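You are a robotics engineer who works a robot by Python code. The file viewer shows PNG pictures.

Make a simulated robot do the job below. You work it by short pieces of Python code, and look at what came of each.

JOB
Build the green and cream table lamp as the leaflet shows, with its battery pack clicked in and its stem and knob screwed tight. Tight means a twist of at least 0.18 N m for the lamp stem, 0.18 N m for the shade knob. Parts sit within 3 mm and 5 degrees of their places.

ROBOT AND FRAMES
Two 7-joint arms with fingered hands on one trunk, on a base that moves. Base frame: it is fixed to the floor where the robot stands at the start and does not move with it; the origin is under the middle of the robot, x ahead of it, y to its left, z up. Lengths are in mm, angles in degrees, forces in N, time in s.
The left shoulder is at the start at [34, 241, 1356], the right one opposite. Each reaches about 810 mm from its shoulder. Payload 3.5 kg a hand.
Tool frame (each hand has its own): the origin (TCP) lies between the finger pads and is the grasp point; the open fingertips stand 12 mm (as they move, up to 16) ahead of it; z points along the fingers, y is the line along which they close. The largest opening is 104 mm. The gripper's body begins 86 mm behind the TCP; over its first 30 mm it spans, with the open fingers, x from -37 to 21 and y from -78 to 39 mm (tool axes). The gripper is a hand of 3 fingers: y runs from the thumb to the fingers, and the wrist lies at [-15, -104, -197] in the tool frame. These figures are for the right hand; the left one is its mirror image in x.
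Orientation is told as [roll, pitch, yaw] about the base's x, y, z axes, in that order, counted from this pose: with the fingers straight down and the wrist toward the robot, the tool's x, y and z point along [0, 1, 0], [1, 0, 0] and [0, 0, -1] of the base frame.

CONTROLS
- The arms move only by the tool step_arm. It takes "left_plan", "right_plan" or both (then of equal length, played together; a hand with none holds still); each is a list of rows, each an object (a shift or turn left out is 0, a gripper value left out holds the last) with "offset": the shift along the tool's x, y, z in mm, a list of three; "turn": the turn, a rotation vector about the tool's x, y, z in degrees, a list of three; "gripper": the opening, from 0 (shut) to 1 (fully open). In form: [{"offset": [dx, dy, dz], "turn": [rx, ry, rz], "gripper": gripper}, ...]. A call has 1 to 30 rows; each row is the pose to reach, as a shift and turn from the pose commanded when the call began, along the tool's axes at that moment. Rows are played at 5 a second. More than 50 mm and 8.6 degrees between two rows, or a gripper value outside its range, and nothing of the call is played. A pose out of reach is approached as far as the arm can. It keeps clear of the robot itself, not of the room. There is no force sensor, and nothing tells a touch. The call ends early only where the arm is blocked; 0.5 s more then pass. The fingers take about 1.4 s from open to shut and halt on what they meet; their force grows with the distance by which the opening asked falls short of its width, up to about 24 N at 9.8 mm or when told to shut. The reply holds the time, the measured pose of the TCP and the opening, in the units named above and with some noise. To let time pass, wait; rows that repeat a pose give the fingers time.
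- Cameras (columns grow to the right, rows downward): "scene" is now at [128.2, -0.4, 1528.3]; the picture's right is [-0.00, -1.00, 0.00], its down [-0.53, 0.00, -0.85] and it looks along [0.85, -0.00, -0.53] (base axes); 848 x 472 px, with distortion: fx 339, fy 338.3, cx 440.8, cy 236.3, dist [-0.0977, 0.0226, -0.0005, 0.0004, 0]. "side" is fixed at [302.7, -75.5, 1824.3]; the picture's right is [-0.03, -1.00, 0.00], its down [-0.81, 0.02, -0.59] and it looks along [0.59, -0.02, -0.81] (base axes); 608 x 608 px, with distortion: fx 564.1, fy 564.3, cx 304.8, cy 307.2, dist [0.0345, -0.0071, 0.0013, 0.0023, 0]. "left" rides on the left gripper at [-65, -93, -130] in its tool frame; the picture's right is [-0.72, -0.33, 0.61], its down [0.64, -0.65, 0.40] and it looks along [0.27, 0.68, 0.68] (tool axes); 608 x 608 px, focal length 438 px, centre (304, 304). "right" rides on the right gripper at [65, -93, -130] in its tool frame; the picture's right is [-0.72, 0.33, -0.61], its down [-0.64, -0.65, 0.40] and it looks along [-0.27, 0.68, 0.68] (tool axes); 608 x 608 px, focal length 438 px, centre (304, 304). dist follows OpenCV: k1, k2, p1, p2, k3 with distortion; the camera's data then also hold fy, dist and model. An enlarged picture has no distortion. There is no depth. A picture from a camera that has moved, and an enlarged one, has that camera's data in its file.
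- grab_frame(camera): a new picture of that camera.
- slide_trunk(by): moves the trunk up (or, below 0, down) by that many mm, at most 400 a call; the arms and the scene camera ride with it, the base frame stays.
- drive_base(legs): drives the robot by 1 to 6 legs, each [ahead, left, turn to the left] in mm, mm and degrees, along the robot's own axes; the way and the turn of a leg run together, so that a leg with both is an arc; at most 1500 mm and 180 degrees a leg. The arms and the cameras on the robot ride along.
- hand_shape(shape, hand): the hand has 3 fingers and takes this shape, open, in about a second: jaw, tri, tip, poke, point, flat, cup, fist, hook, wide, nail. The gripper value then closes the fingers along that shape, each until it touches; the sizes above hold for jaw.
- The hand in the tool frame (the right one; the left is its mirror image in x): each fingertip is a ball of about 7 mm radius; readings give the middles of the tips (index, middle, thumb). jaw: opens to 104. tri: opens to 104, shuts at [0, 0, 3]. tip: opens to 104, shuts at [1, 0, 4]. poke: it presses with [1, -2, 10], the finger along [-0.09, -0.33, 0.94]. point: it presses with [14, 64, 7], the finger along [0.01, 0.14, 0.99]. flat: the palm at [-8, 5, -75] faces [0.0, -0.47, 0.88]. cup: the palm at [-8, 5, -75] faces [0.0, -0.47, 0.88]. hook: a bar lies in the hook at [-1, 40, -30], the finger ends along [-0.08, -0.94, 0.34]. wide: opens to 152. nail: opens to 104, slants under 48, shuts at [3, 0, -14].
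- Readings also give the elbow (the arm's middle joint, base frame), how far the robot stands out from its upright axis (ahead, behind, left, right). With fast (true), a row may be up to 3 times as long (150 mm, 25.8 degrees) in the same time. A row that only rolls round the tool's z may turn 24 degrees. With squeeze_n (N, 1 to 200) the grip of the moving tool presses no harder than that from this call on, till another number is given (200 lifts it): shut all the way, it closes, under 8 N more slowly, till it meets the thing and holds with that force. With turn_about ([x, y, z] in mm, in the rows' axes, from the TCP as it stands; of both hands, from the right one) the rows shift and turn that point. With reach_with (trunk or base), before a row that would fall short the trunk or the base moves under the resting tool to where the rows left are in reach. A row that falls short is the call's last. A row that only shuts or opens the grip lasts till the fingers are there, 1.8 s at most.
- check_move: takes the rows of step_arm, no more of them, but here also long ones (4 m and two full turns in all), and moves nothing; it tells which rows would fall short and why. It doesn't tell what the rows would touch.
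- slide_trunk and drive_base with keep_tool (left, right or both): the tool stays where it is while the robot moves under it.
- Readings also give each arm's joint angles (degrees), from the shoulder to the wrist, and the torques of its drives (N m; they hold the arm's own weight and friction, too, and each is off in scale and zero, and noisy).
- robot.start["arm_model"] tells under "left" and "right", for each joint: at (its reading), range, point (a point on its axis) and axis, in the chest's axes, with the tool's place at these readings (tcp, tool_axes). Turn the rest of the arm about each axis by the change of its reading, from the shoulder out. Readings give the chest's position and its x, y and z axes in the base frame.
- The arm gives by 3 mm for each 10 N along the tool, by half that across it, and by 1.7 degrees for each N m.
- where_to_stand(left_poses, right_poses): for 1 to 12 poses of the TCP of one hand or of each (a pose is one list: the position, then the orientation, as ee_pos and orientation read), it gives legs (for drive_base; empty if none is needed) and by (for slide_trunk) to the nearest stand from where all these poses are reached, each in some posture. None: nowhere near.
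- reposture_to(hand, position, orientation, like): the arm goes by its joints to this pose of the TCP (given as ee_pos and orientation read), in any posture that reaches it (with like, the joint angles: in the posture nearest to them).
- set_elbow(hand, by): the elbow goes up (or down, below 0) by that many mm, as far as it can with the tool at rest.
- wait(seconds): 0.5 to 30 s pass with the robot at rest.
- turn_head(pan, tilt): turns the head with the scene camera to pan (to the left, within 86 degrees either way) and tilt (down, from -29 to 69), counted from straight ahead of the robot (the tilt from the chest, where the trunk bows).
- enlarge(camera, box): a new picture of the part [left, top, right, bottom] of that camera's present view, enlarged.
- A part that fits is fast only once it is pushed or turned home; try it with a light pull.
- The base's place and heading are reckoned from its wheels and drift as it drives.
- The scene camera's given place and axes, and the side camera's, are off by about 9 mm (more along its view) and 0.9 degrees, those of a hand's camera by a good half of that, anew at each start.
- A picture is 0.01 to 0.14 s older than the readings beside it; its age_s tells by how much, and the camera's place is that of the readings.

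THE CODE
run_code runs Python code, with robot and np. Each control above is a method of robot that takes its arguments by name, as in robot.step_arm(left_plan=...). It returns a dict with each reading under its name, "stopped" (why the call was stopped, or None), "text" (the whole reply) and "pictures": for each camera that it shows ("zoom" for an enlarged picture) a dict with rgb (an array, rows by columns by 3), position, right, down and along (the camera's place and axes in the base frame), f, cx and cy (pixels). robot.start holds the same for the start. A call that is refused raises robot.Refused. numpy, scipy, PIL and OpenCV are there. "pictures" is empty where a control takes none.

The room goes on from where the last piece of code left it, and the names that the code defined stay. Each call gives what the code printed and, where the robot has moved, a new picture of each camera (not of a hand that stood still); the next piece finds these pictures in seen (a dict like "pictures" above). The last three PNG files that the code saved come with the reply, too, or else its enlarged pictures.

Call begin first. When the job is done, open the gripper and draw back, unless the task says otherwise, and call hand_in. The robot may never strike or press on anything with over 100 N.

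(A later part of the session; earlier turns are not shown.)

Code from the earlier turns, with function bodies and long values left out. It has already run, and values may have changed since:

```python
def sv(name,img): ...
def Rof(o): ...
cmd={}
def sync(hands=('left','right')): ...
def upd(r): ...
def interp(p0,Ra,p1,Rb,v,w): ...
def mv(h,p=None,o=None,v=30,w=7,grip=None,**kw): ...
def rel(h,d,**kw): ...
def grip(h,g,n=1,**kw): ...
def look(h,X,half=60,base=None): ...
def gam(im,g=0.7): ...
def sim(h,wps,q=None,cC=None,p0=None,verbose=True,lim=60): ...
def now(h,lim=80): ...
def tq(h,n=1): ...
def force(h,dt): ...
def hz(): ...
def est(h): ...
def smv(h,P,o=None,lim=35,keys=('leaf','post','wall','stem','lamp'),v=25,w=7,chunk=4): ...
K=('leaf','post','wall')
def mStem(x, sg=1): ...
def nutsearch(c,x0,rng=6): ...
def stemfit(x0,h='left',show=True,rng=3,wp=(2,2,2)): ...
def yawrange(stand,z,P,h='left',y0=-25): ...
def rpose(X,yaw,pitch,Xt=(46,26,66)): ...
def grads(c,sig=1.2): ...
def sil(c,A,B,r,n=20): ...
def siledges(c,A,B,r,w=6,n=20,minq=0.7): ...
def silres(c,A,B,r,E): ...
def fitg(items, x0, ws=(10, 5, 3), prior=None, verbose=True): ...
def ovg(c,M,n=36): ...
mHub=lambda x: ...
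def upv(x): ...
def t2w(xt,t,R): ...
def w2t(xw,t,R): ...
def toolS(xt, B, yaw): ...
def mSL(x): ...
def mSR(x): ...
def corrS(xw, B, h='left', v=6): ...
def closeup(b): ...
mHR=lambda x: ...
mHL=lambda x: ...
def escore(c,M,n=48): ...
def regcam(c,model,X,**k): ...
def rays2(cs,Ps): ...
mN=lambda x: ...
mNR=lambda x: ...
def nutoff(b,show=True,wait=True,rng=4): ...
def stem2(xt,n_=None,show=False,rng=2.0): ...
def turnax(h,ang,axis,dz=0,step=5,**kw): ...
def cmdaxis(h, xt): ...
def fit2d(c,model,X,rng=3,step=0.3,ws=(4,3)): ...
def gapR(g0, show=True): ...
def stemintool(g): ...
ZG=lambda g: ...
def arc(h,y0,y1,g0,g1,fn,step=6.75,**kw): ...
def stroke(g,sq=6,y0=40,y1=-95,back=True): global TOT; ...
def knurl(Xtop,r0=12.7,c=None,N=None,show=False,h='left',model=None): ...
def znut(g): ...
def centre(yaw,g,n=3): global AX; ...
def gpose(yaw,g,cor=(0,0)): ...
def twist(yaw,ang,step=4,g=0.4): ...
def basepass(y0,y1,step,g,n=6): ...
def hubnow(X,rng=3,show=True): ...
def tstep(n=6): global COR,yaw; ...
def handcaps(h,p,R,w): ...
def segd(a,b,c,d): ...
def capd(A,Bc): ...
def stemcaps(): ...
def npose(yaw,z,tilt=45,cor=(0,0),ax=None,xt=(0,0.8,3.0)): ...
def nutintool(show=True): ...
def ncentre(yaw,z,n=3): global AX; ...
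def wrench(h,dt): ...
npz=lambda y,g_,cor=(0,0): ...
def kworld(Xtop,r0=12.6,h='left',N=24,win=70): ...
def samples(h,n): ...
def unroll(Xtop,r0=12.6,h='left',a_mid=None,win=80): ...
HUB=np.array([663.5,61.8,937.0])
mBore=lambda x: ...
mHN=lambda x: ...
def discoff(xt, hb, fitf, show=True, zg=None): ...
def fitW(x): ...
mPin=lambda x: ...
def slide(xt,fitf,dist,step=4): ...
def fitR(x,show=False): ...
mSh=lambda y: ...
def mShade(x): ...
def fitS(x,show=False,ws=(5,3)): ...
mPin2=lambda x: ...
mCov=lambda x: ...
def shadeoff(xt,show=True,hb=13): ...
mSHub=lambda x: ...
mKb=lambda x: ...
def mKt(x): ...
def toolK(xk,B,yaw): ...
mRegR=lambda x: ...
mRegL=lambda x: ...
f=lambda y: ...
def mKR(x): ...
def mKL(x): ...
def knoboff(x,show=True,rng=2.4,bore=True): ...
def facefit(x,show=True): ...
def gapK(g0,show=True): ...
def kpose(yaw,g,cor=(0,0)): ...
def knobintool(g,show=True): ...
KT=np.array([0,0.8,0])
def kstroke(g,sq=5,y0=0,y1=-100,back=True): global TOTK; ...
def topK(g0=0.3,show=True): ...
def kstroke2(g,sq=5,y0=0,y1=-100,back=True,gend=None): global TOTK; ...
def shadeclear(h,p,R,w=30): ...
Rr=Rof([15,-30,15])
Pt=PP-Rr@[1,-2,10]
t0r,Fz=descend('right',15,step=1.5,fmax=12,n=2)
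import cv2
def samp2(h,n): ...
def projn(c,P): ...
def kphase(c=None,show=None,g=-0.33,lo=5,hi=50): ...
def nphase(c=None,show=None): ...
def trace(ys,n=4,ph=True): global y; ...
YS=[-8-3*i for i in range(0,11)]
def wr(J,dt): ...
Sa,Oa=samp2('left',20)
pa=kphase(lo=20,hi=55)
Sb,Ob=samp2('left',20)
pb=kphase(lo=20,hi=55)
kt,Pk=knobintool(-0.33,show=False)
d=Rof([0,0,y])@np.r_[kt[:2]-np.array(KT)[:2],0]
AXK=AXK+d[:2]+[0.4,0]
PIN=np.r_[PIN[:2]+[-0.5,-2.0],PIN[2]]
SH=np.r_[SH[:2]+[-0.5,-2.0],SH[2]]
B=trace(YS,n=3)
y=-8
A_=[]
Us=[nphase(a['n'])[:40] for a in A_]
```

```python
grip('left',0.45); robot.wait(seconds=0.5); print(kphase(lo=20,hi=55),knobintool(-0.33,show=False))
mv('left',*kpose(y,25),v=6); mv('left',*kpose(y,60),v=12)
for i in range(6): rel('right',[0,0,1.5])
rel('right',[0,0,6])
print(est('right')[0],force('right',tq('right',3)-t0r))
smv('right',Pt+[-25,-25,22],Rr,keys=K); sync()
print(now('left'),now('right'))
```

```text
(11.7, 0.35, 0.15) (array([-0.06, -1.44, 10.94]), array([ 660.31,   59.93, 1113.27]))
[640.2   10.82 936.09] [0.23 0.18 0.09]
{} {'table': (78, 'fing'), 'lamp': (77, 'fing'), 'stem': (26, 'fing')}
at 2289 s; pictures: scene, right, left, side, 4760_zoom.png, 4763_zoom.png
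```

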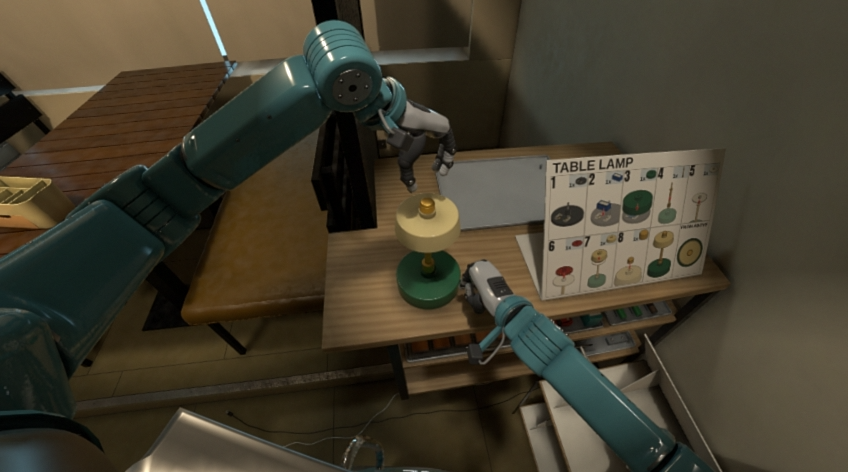

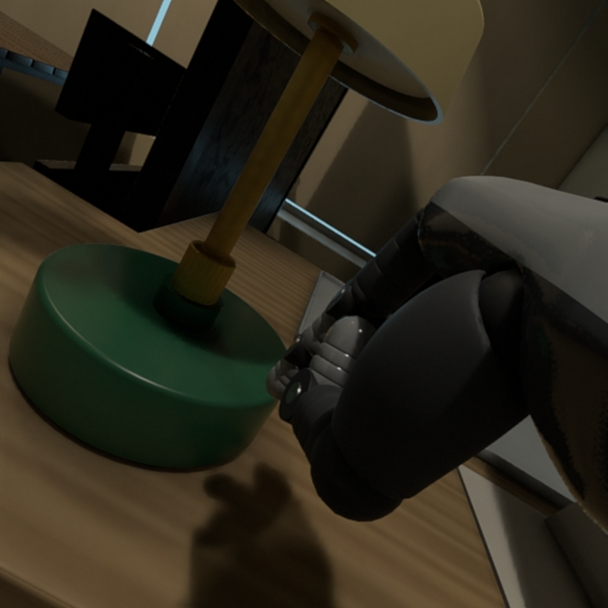

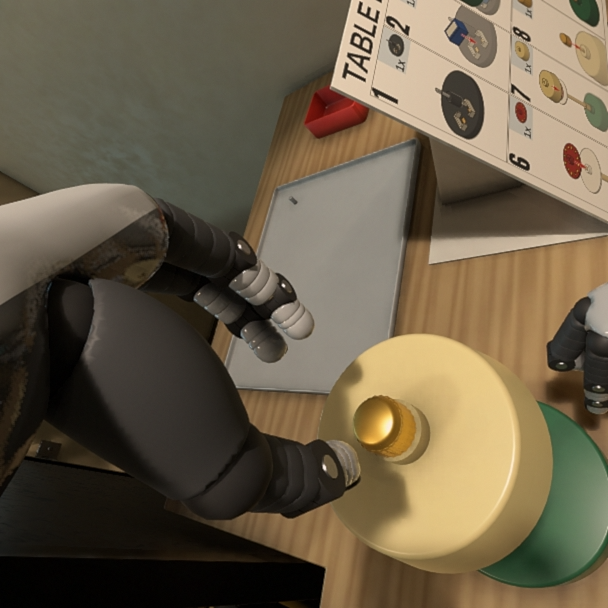

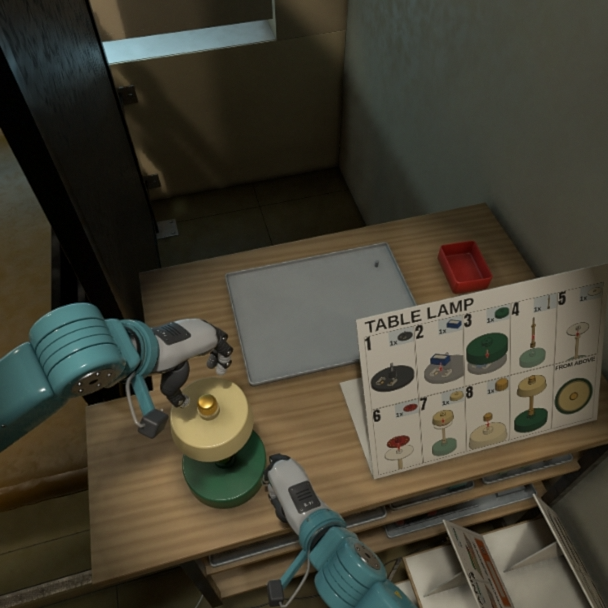

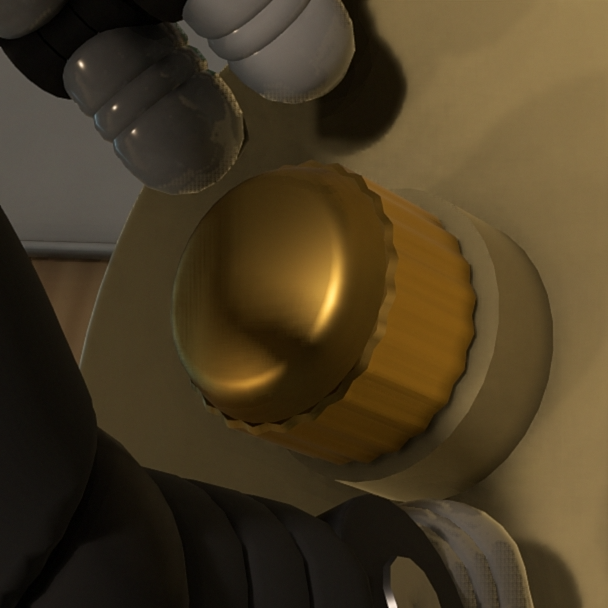

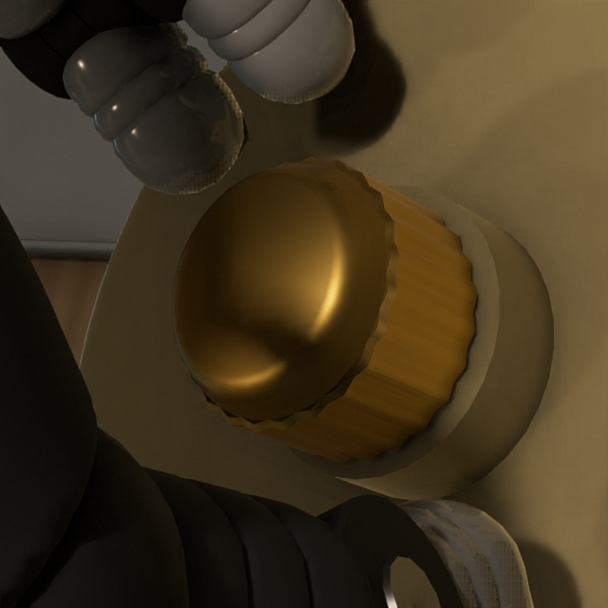

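```python
a=robot.enlarge(camera='side',box=[355,290,485,420])['pictures']['zoom']['rgb']; b=robot.enlarge(camera='side',box=[478,270,608,400])['pictures']['zoom']['rgb']
c=robot.enlarge(camera='side',box=[365,365,495,495])['pictures']['zoom']['rgb']; d=robot.enlarge(camera='side',box=[478,340,608,470])['pictures']['zoom']['rgb']
sv('leaf1.png',np.hstack([gam(a,0.7),gam(b,0.7)])); sv('leaf2.png',np.hstack([gam(c,0.7),gam(d,0.7)]))
e=robot.enlarge(camera='left',box=[243,150,345,252])['pictures']['zoom']['rgb']; f=robot.enlarge(camera='side',box=[326,214,428,316])['pictures']['zoom']['rgb']
sv('peg.png',np.hstack([gam(e,0.7),gam(f,0.7)]))
```

```text
at 2289 s; pictures: leaf1.png, leaf2.png, peg.png
```

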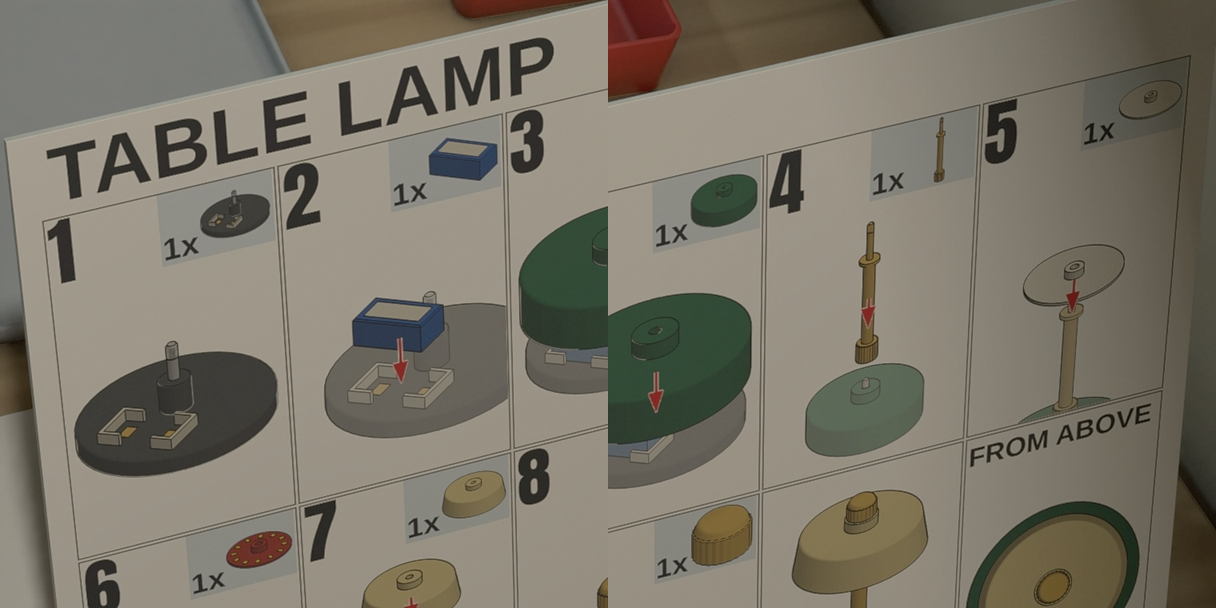

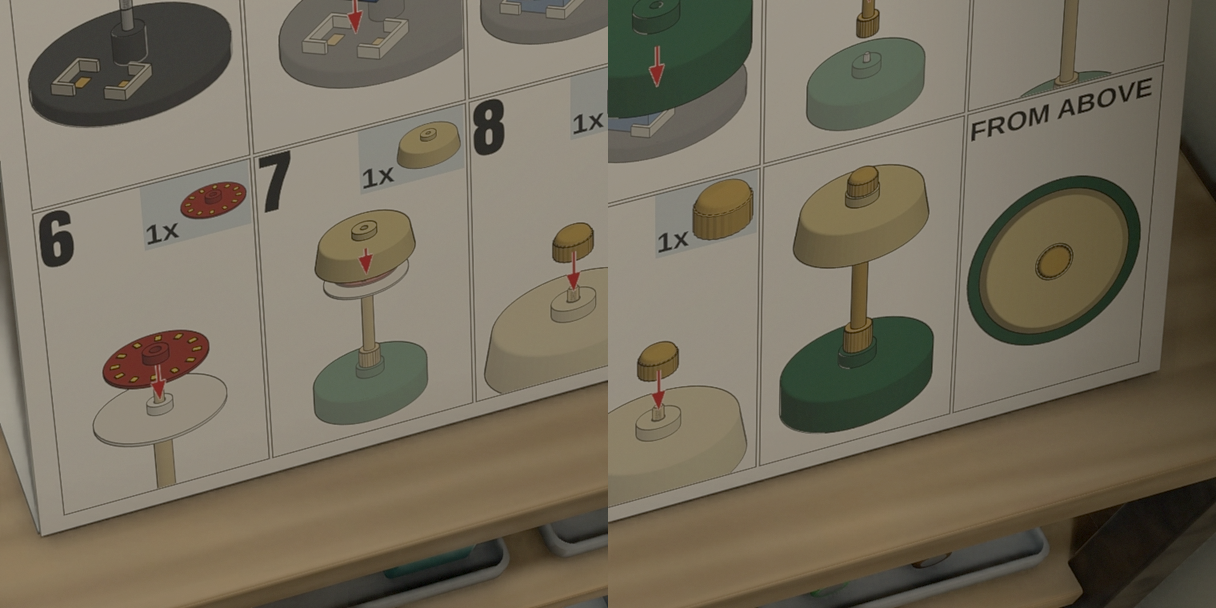

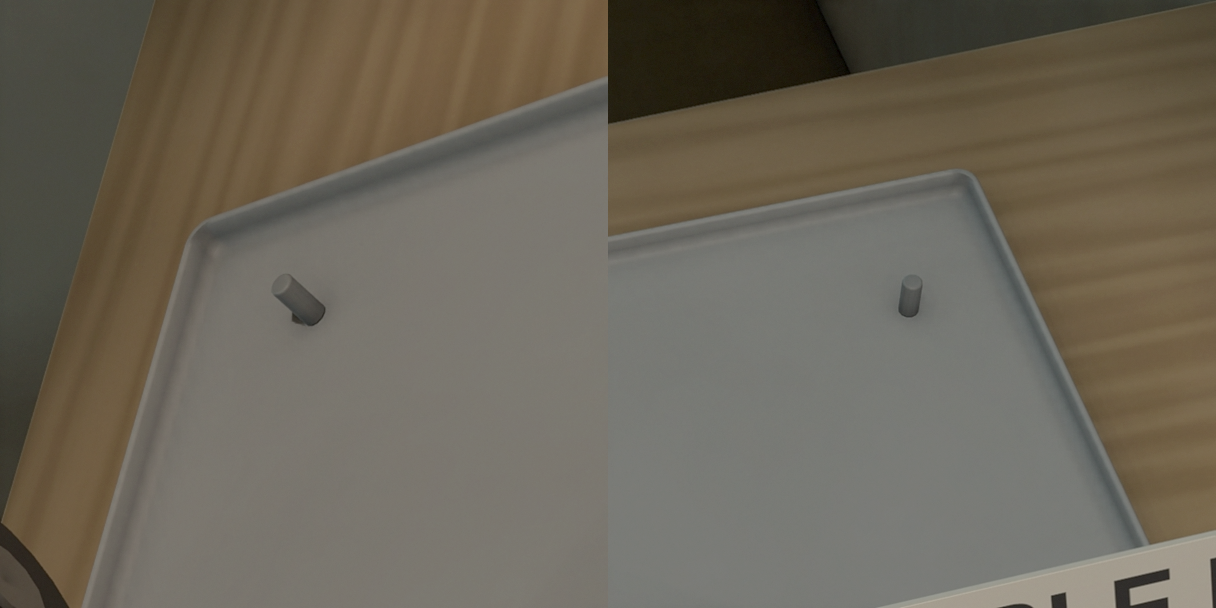

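```python
wr1=(np.array([570,-55,985.]),Rof([8,-38,22])); wr2=(np.array([520,-90,1030.]),Rof([0,-45,28]))
cur=cmd['right']
for w in (wr1,wr2):
    print(min(shadeclear('right',p,R) for p,R in interp(*cur,*w,10,3))); cur=w
sim('right',[wr1,wr2])
wl1=(cmd['left'][0]+[-20,15,25],cmd['left'][1]); wl2=(np.array([540,190,1200.]),Rof([0,-20,-38]))
sim('left',[wl1,wl2],lim=120)
```

```text
(np.float64(41.1), 'i2')
(np.float64(79.6), 'i2')
[570.0, -55.0, 985.0] q [13, 23, -51, 101, -16, -20, 47] elb [183.0, -346.0, 1096.0] e 0.0 {'stem': (37, 'fing')}
[520.0, -90.0, 1030.0] q [1, 30, -44, 117, -24, -17, 45] elb [118.0, -376.0, 1103.0] e 0.0 {}
[643.0, 75.0, 1208.0] q [63, 40, -46, 112, 58, -87, 28] elb [459.0, 374.0, 1275.0] e 0.0 {'stem': (112, 'fing')}
[540.0, 190.0, 1200.0] q [22, 100, -31, 144, 48, -26, 49] elb [269.0, 528.0, 1419.0] e 8.7 {}
at 2289 s; pictures: none, as the robot has not moved
```

```python
smv('right',*wr1,keys=K); smv('left',*wl1,keys=K)
z1=look('right',HUB+[0,0,-15],90); z2=look('right',HUB+[0,0,8],32)
smv('right',*wr2,keys=K); smv('right',np.array([560,-75,1062.]),Rof([0,-50,28]),keys=K)
z3=look('right',SH+[0,0,6],30); z4=look('right',np.r_[SH[:2],1030],150)
sv('v1.png',np.hstack([gam(z1['rgb'],0.5),gam(z2['rgb'],0.5)])); sv('v2.png',np.hstack([gam(z3['rgb'],0.6),gam(z4['rgb'],0.6)]))
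```

```text
at 2294 s; pictures: scene, right, left, side, v1.png, v2.png
```

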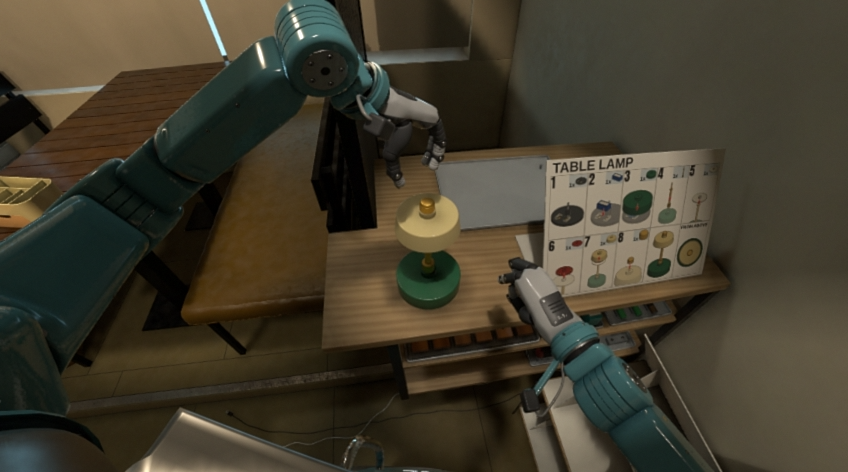

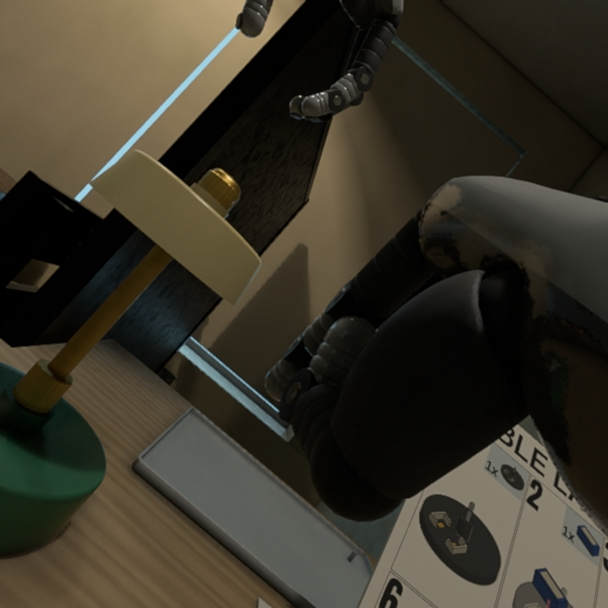

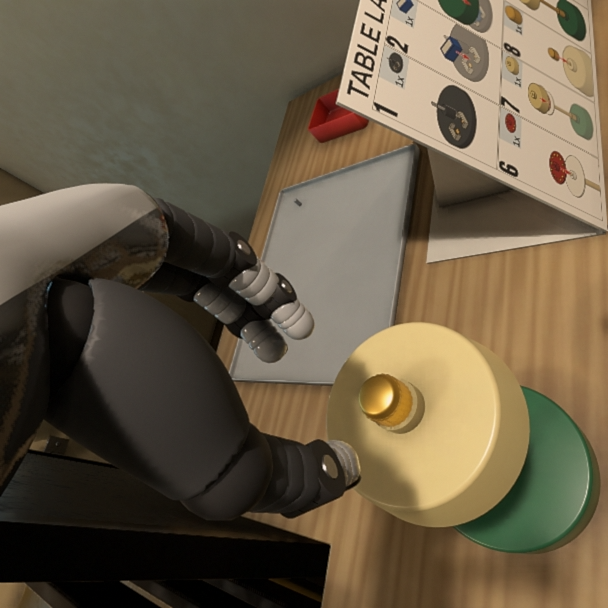

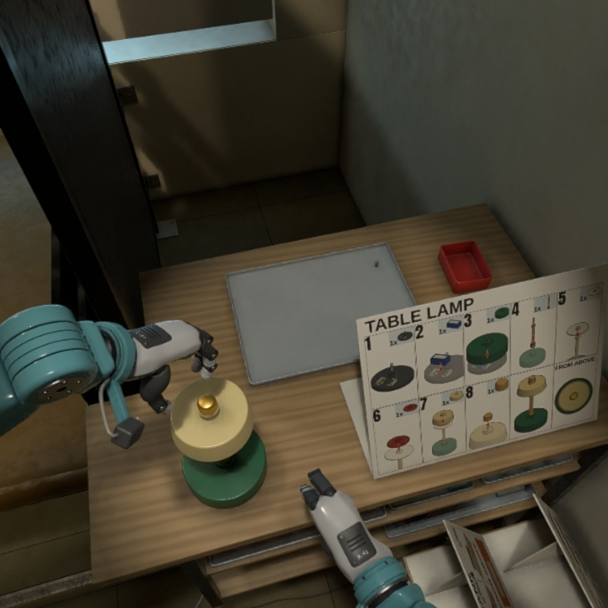

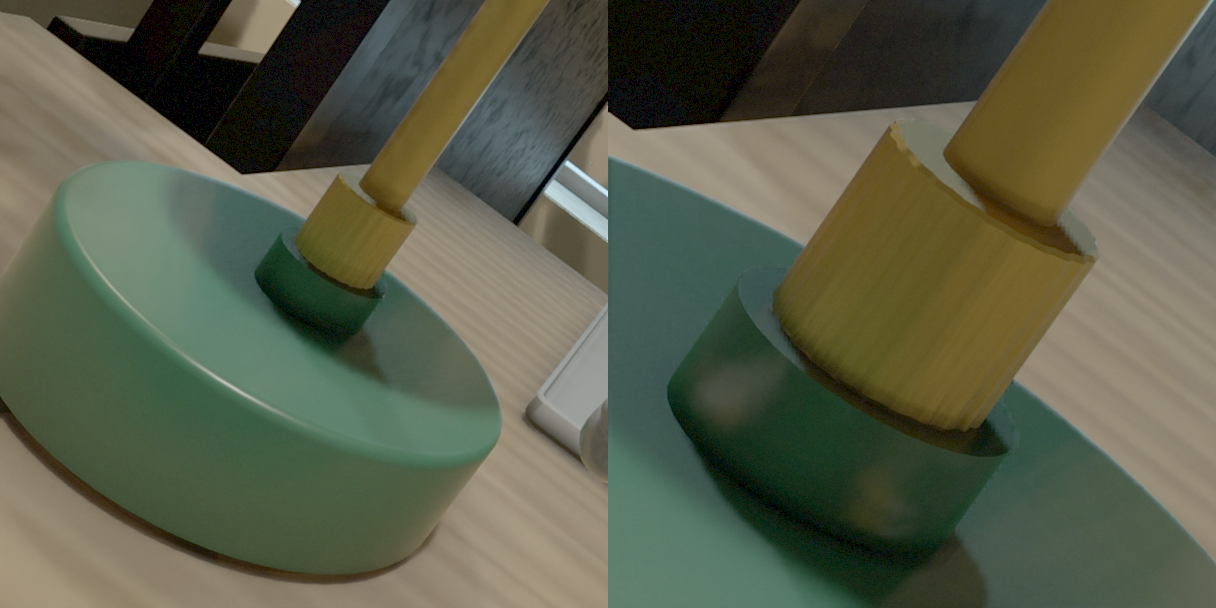

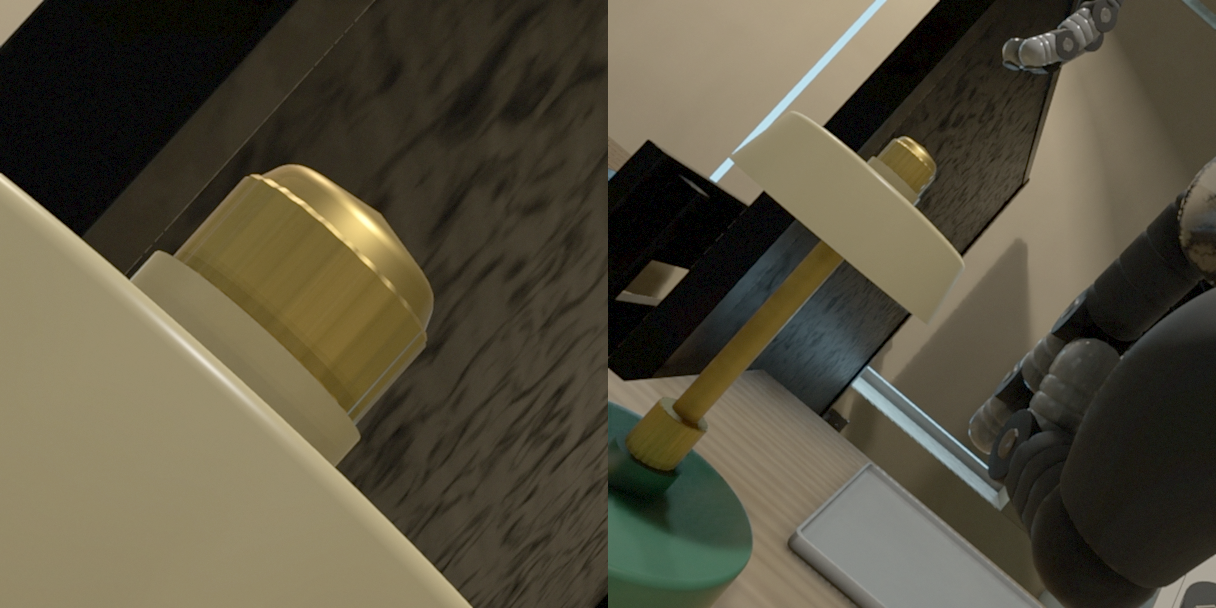

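```python
r=robot.drive_base(legs=[[-110,0,0]]); upd(r); print(r['stopped']); sync()
upd(robot.hand_shape(shape='jaw',hand='right')); upd(robot.hand_shape(shape='jaw',hand='left'))
r=robot.wait(seconds=3); upd(r); print(r['left_ee_pos'],r['right_ee_pos'],r['left_opening'],r['right_opening'])
z=robot.enlarge(camera='side',box=[130,350,310,530])['pictures']['zoom']['rgb']; sv('fin.png',gam(z,0.7))
```

```text
None
[532.9, 93.5, 1209.3] [450.8, -54.9, 1062.0] 102.5 96.0
at 2301 s; pictures: scene, right, left, side, fin.png
```

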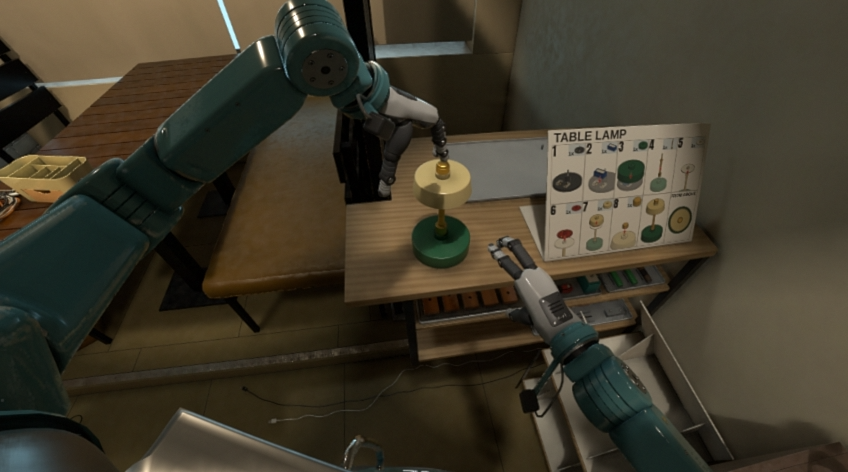

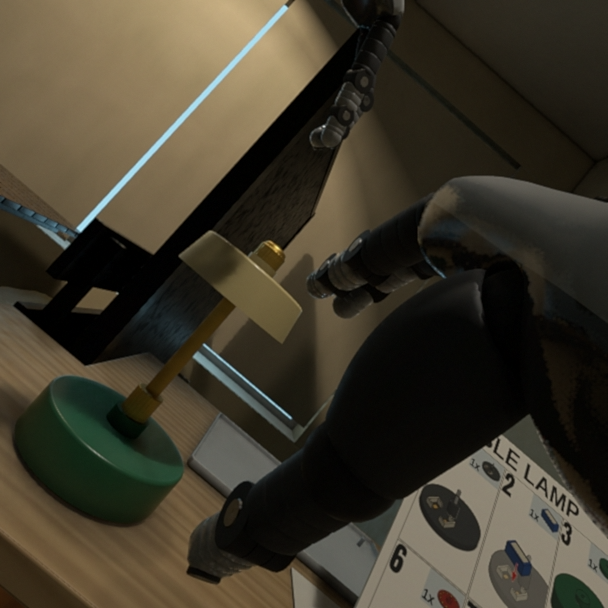

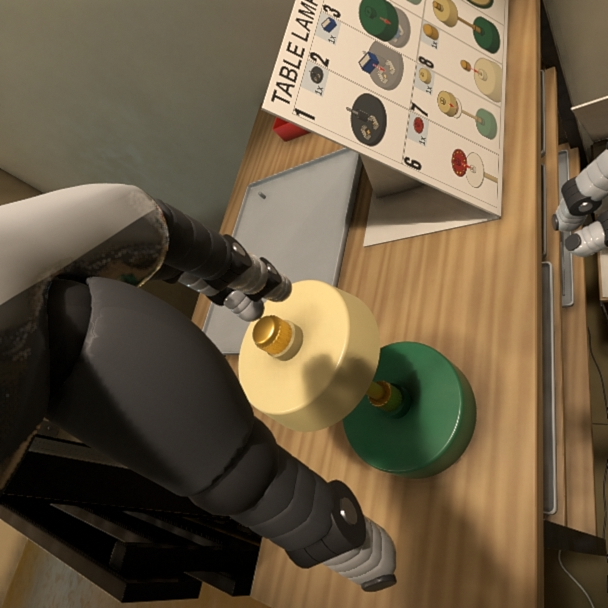

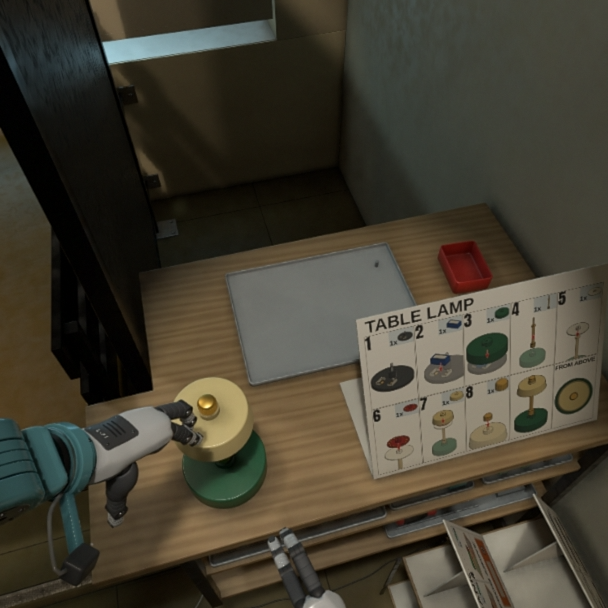

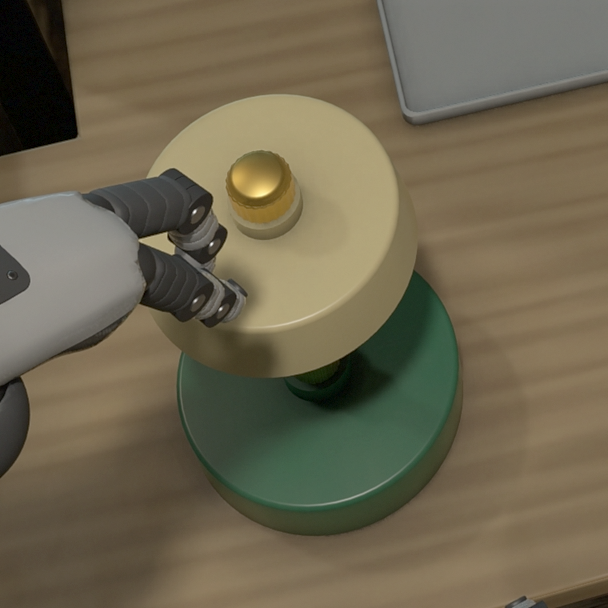

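```python
sync(); smv('left',cmd['left'][0]+[-15,20,45],keys=K); r=robot.wait(seconds=2); upd(r); print(r['left_ee_pos'],r['left_opening'],r['right_opening'])
```

```text
[517.0, 113.4, 1256.6] 102.5 96.0
at 2306 s; pictures: scene, left, side
```

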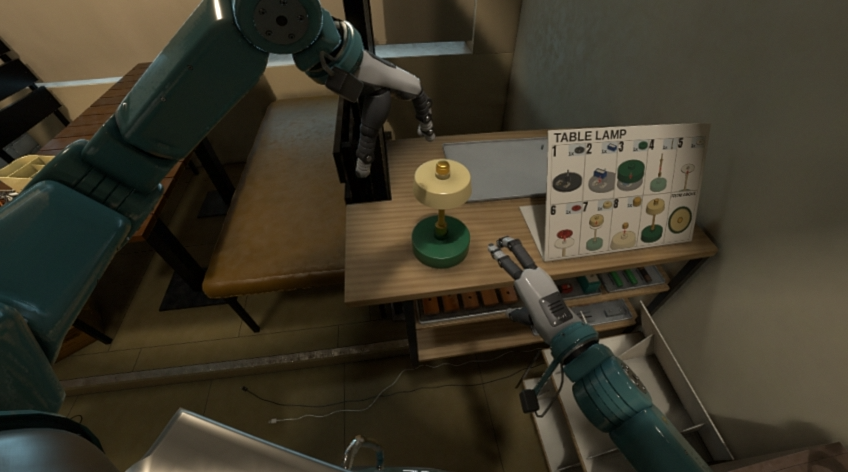

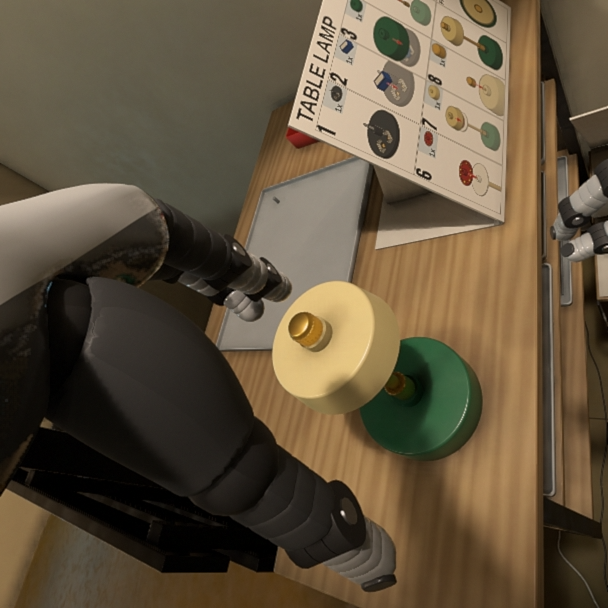

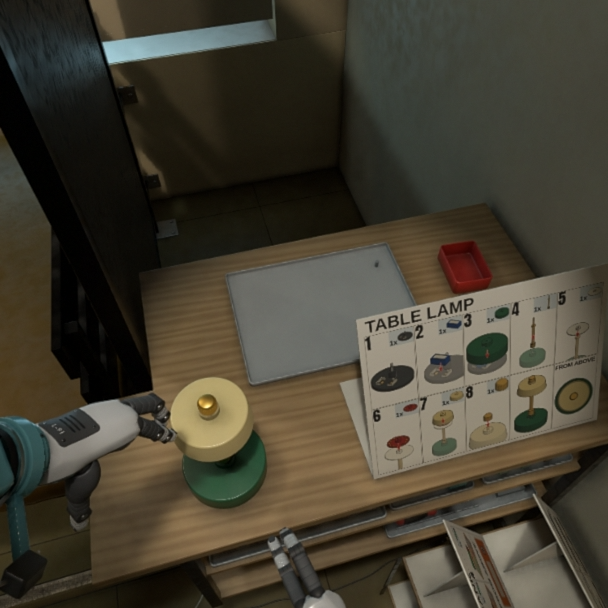

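Request:
hand_in()

```text
Handed in.
```

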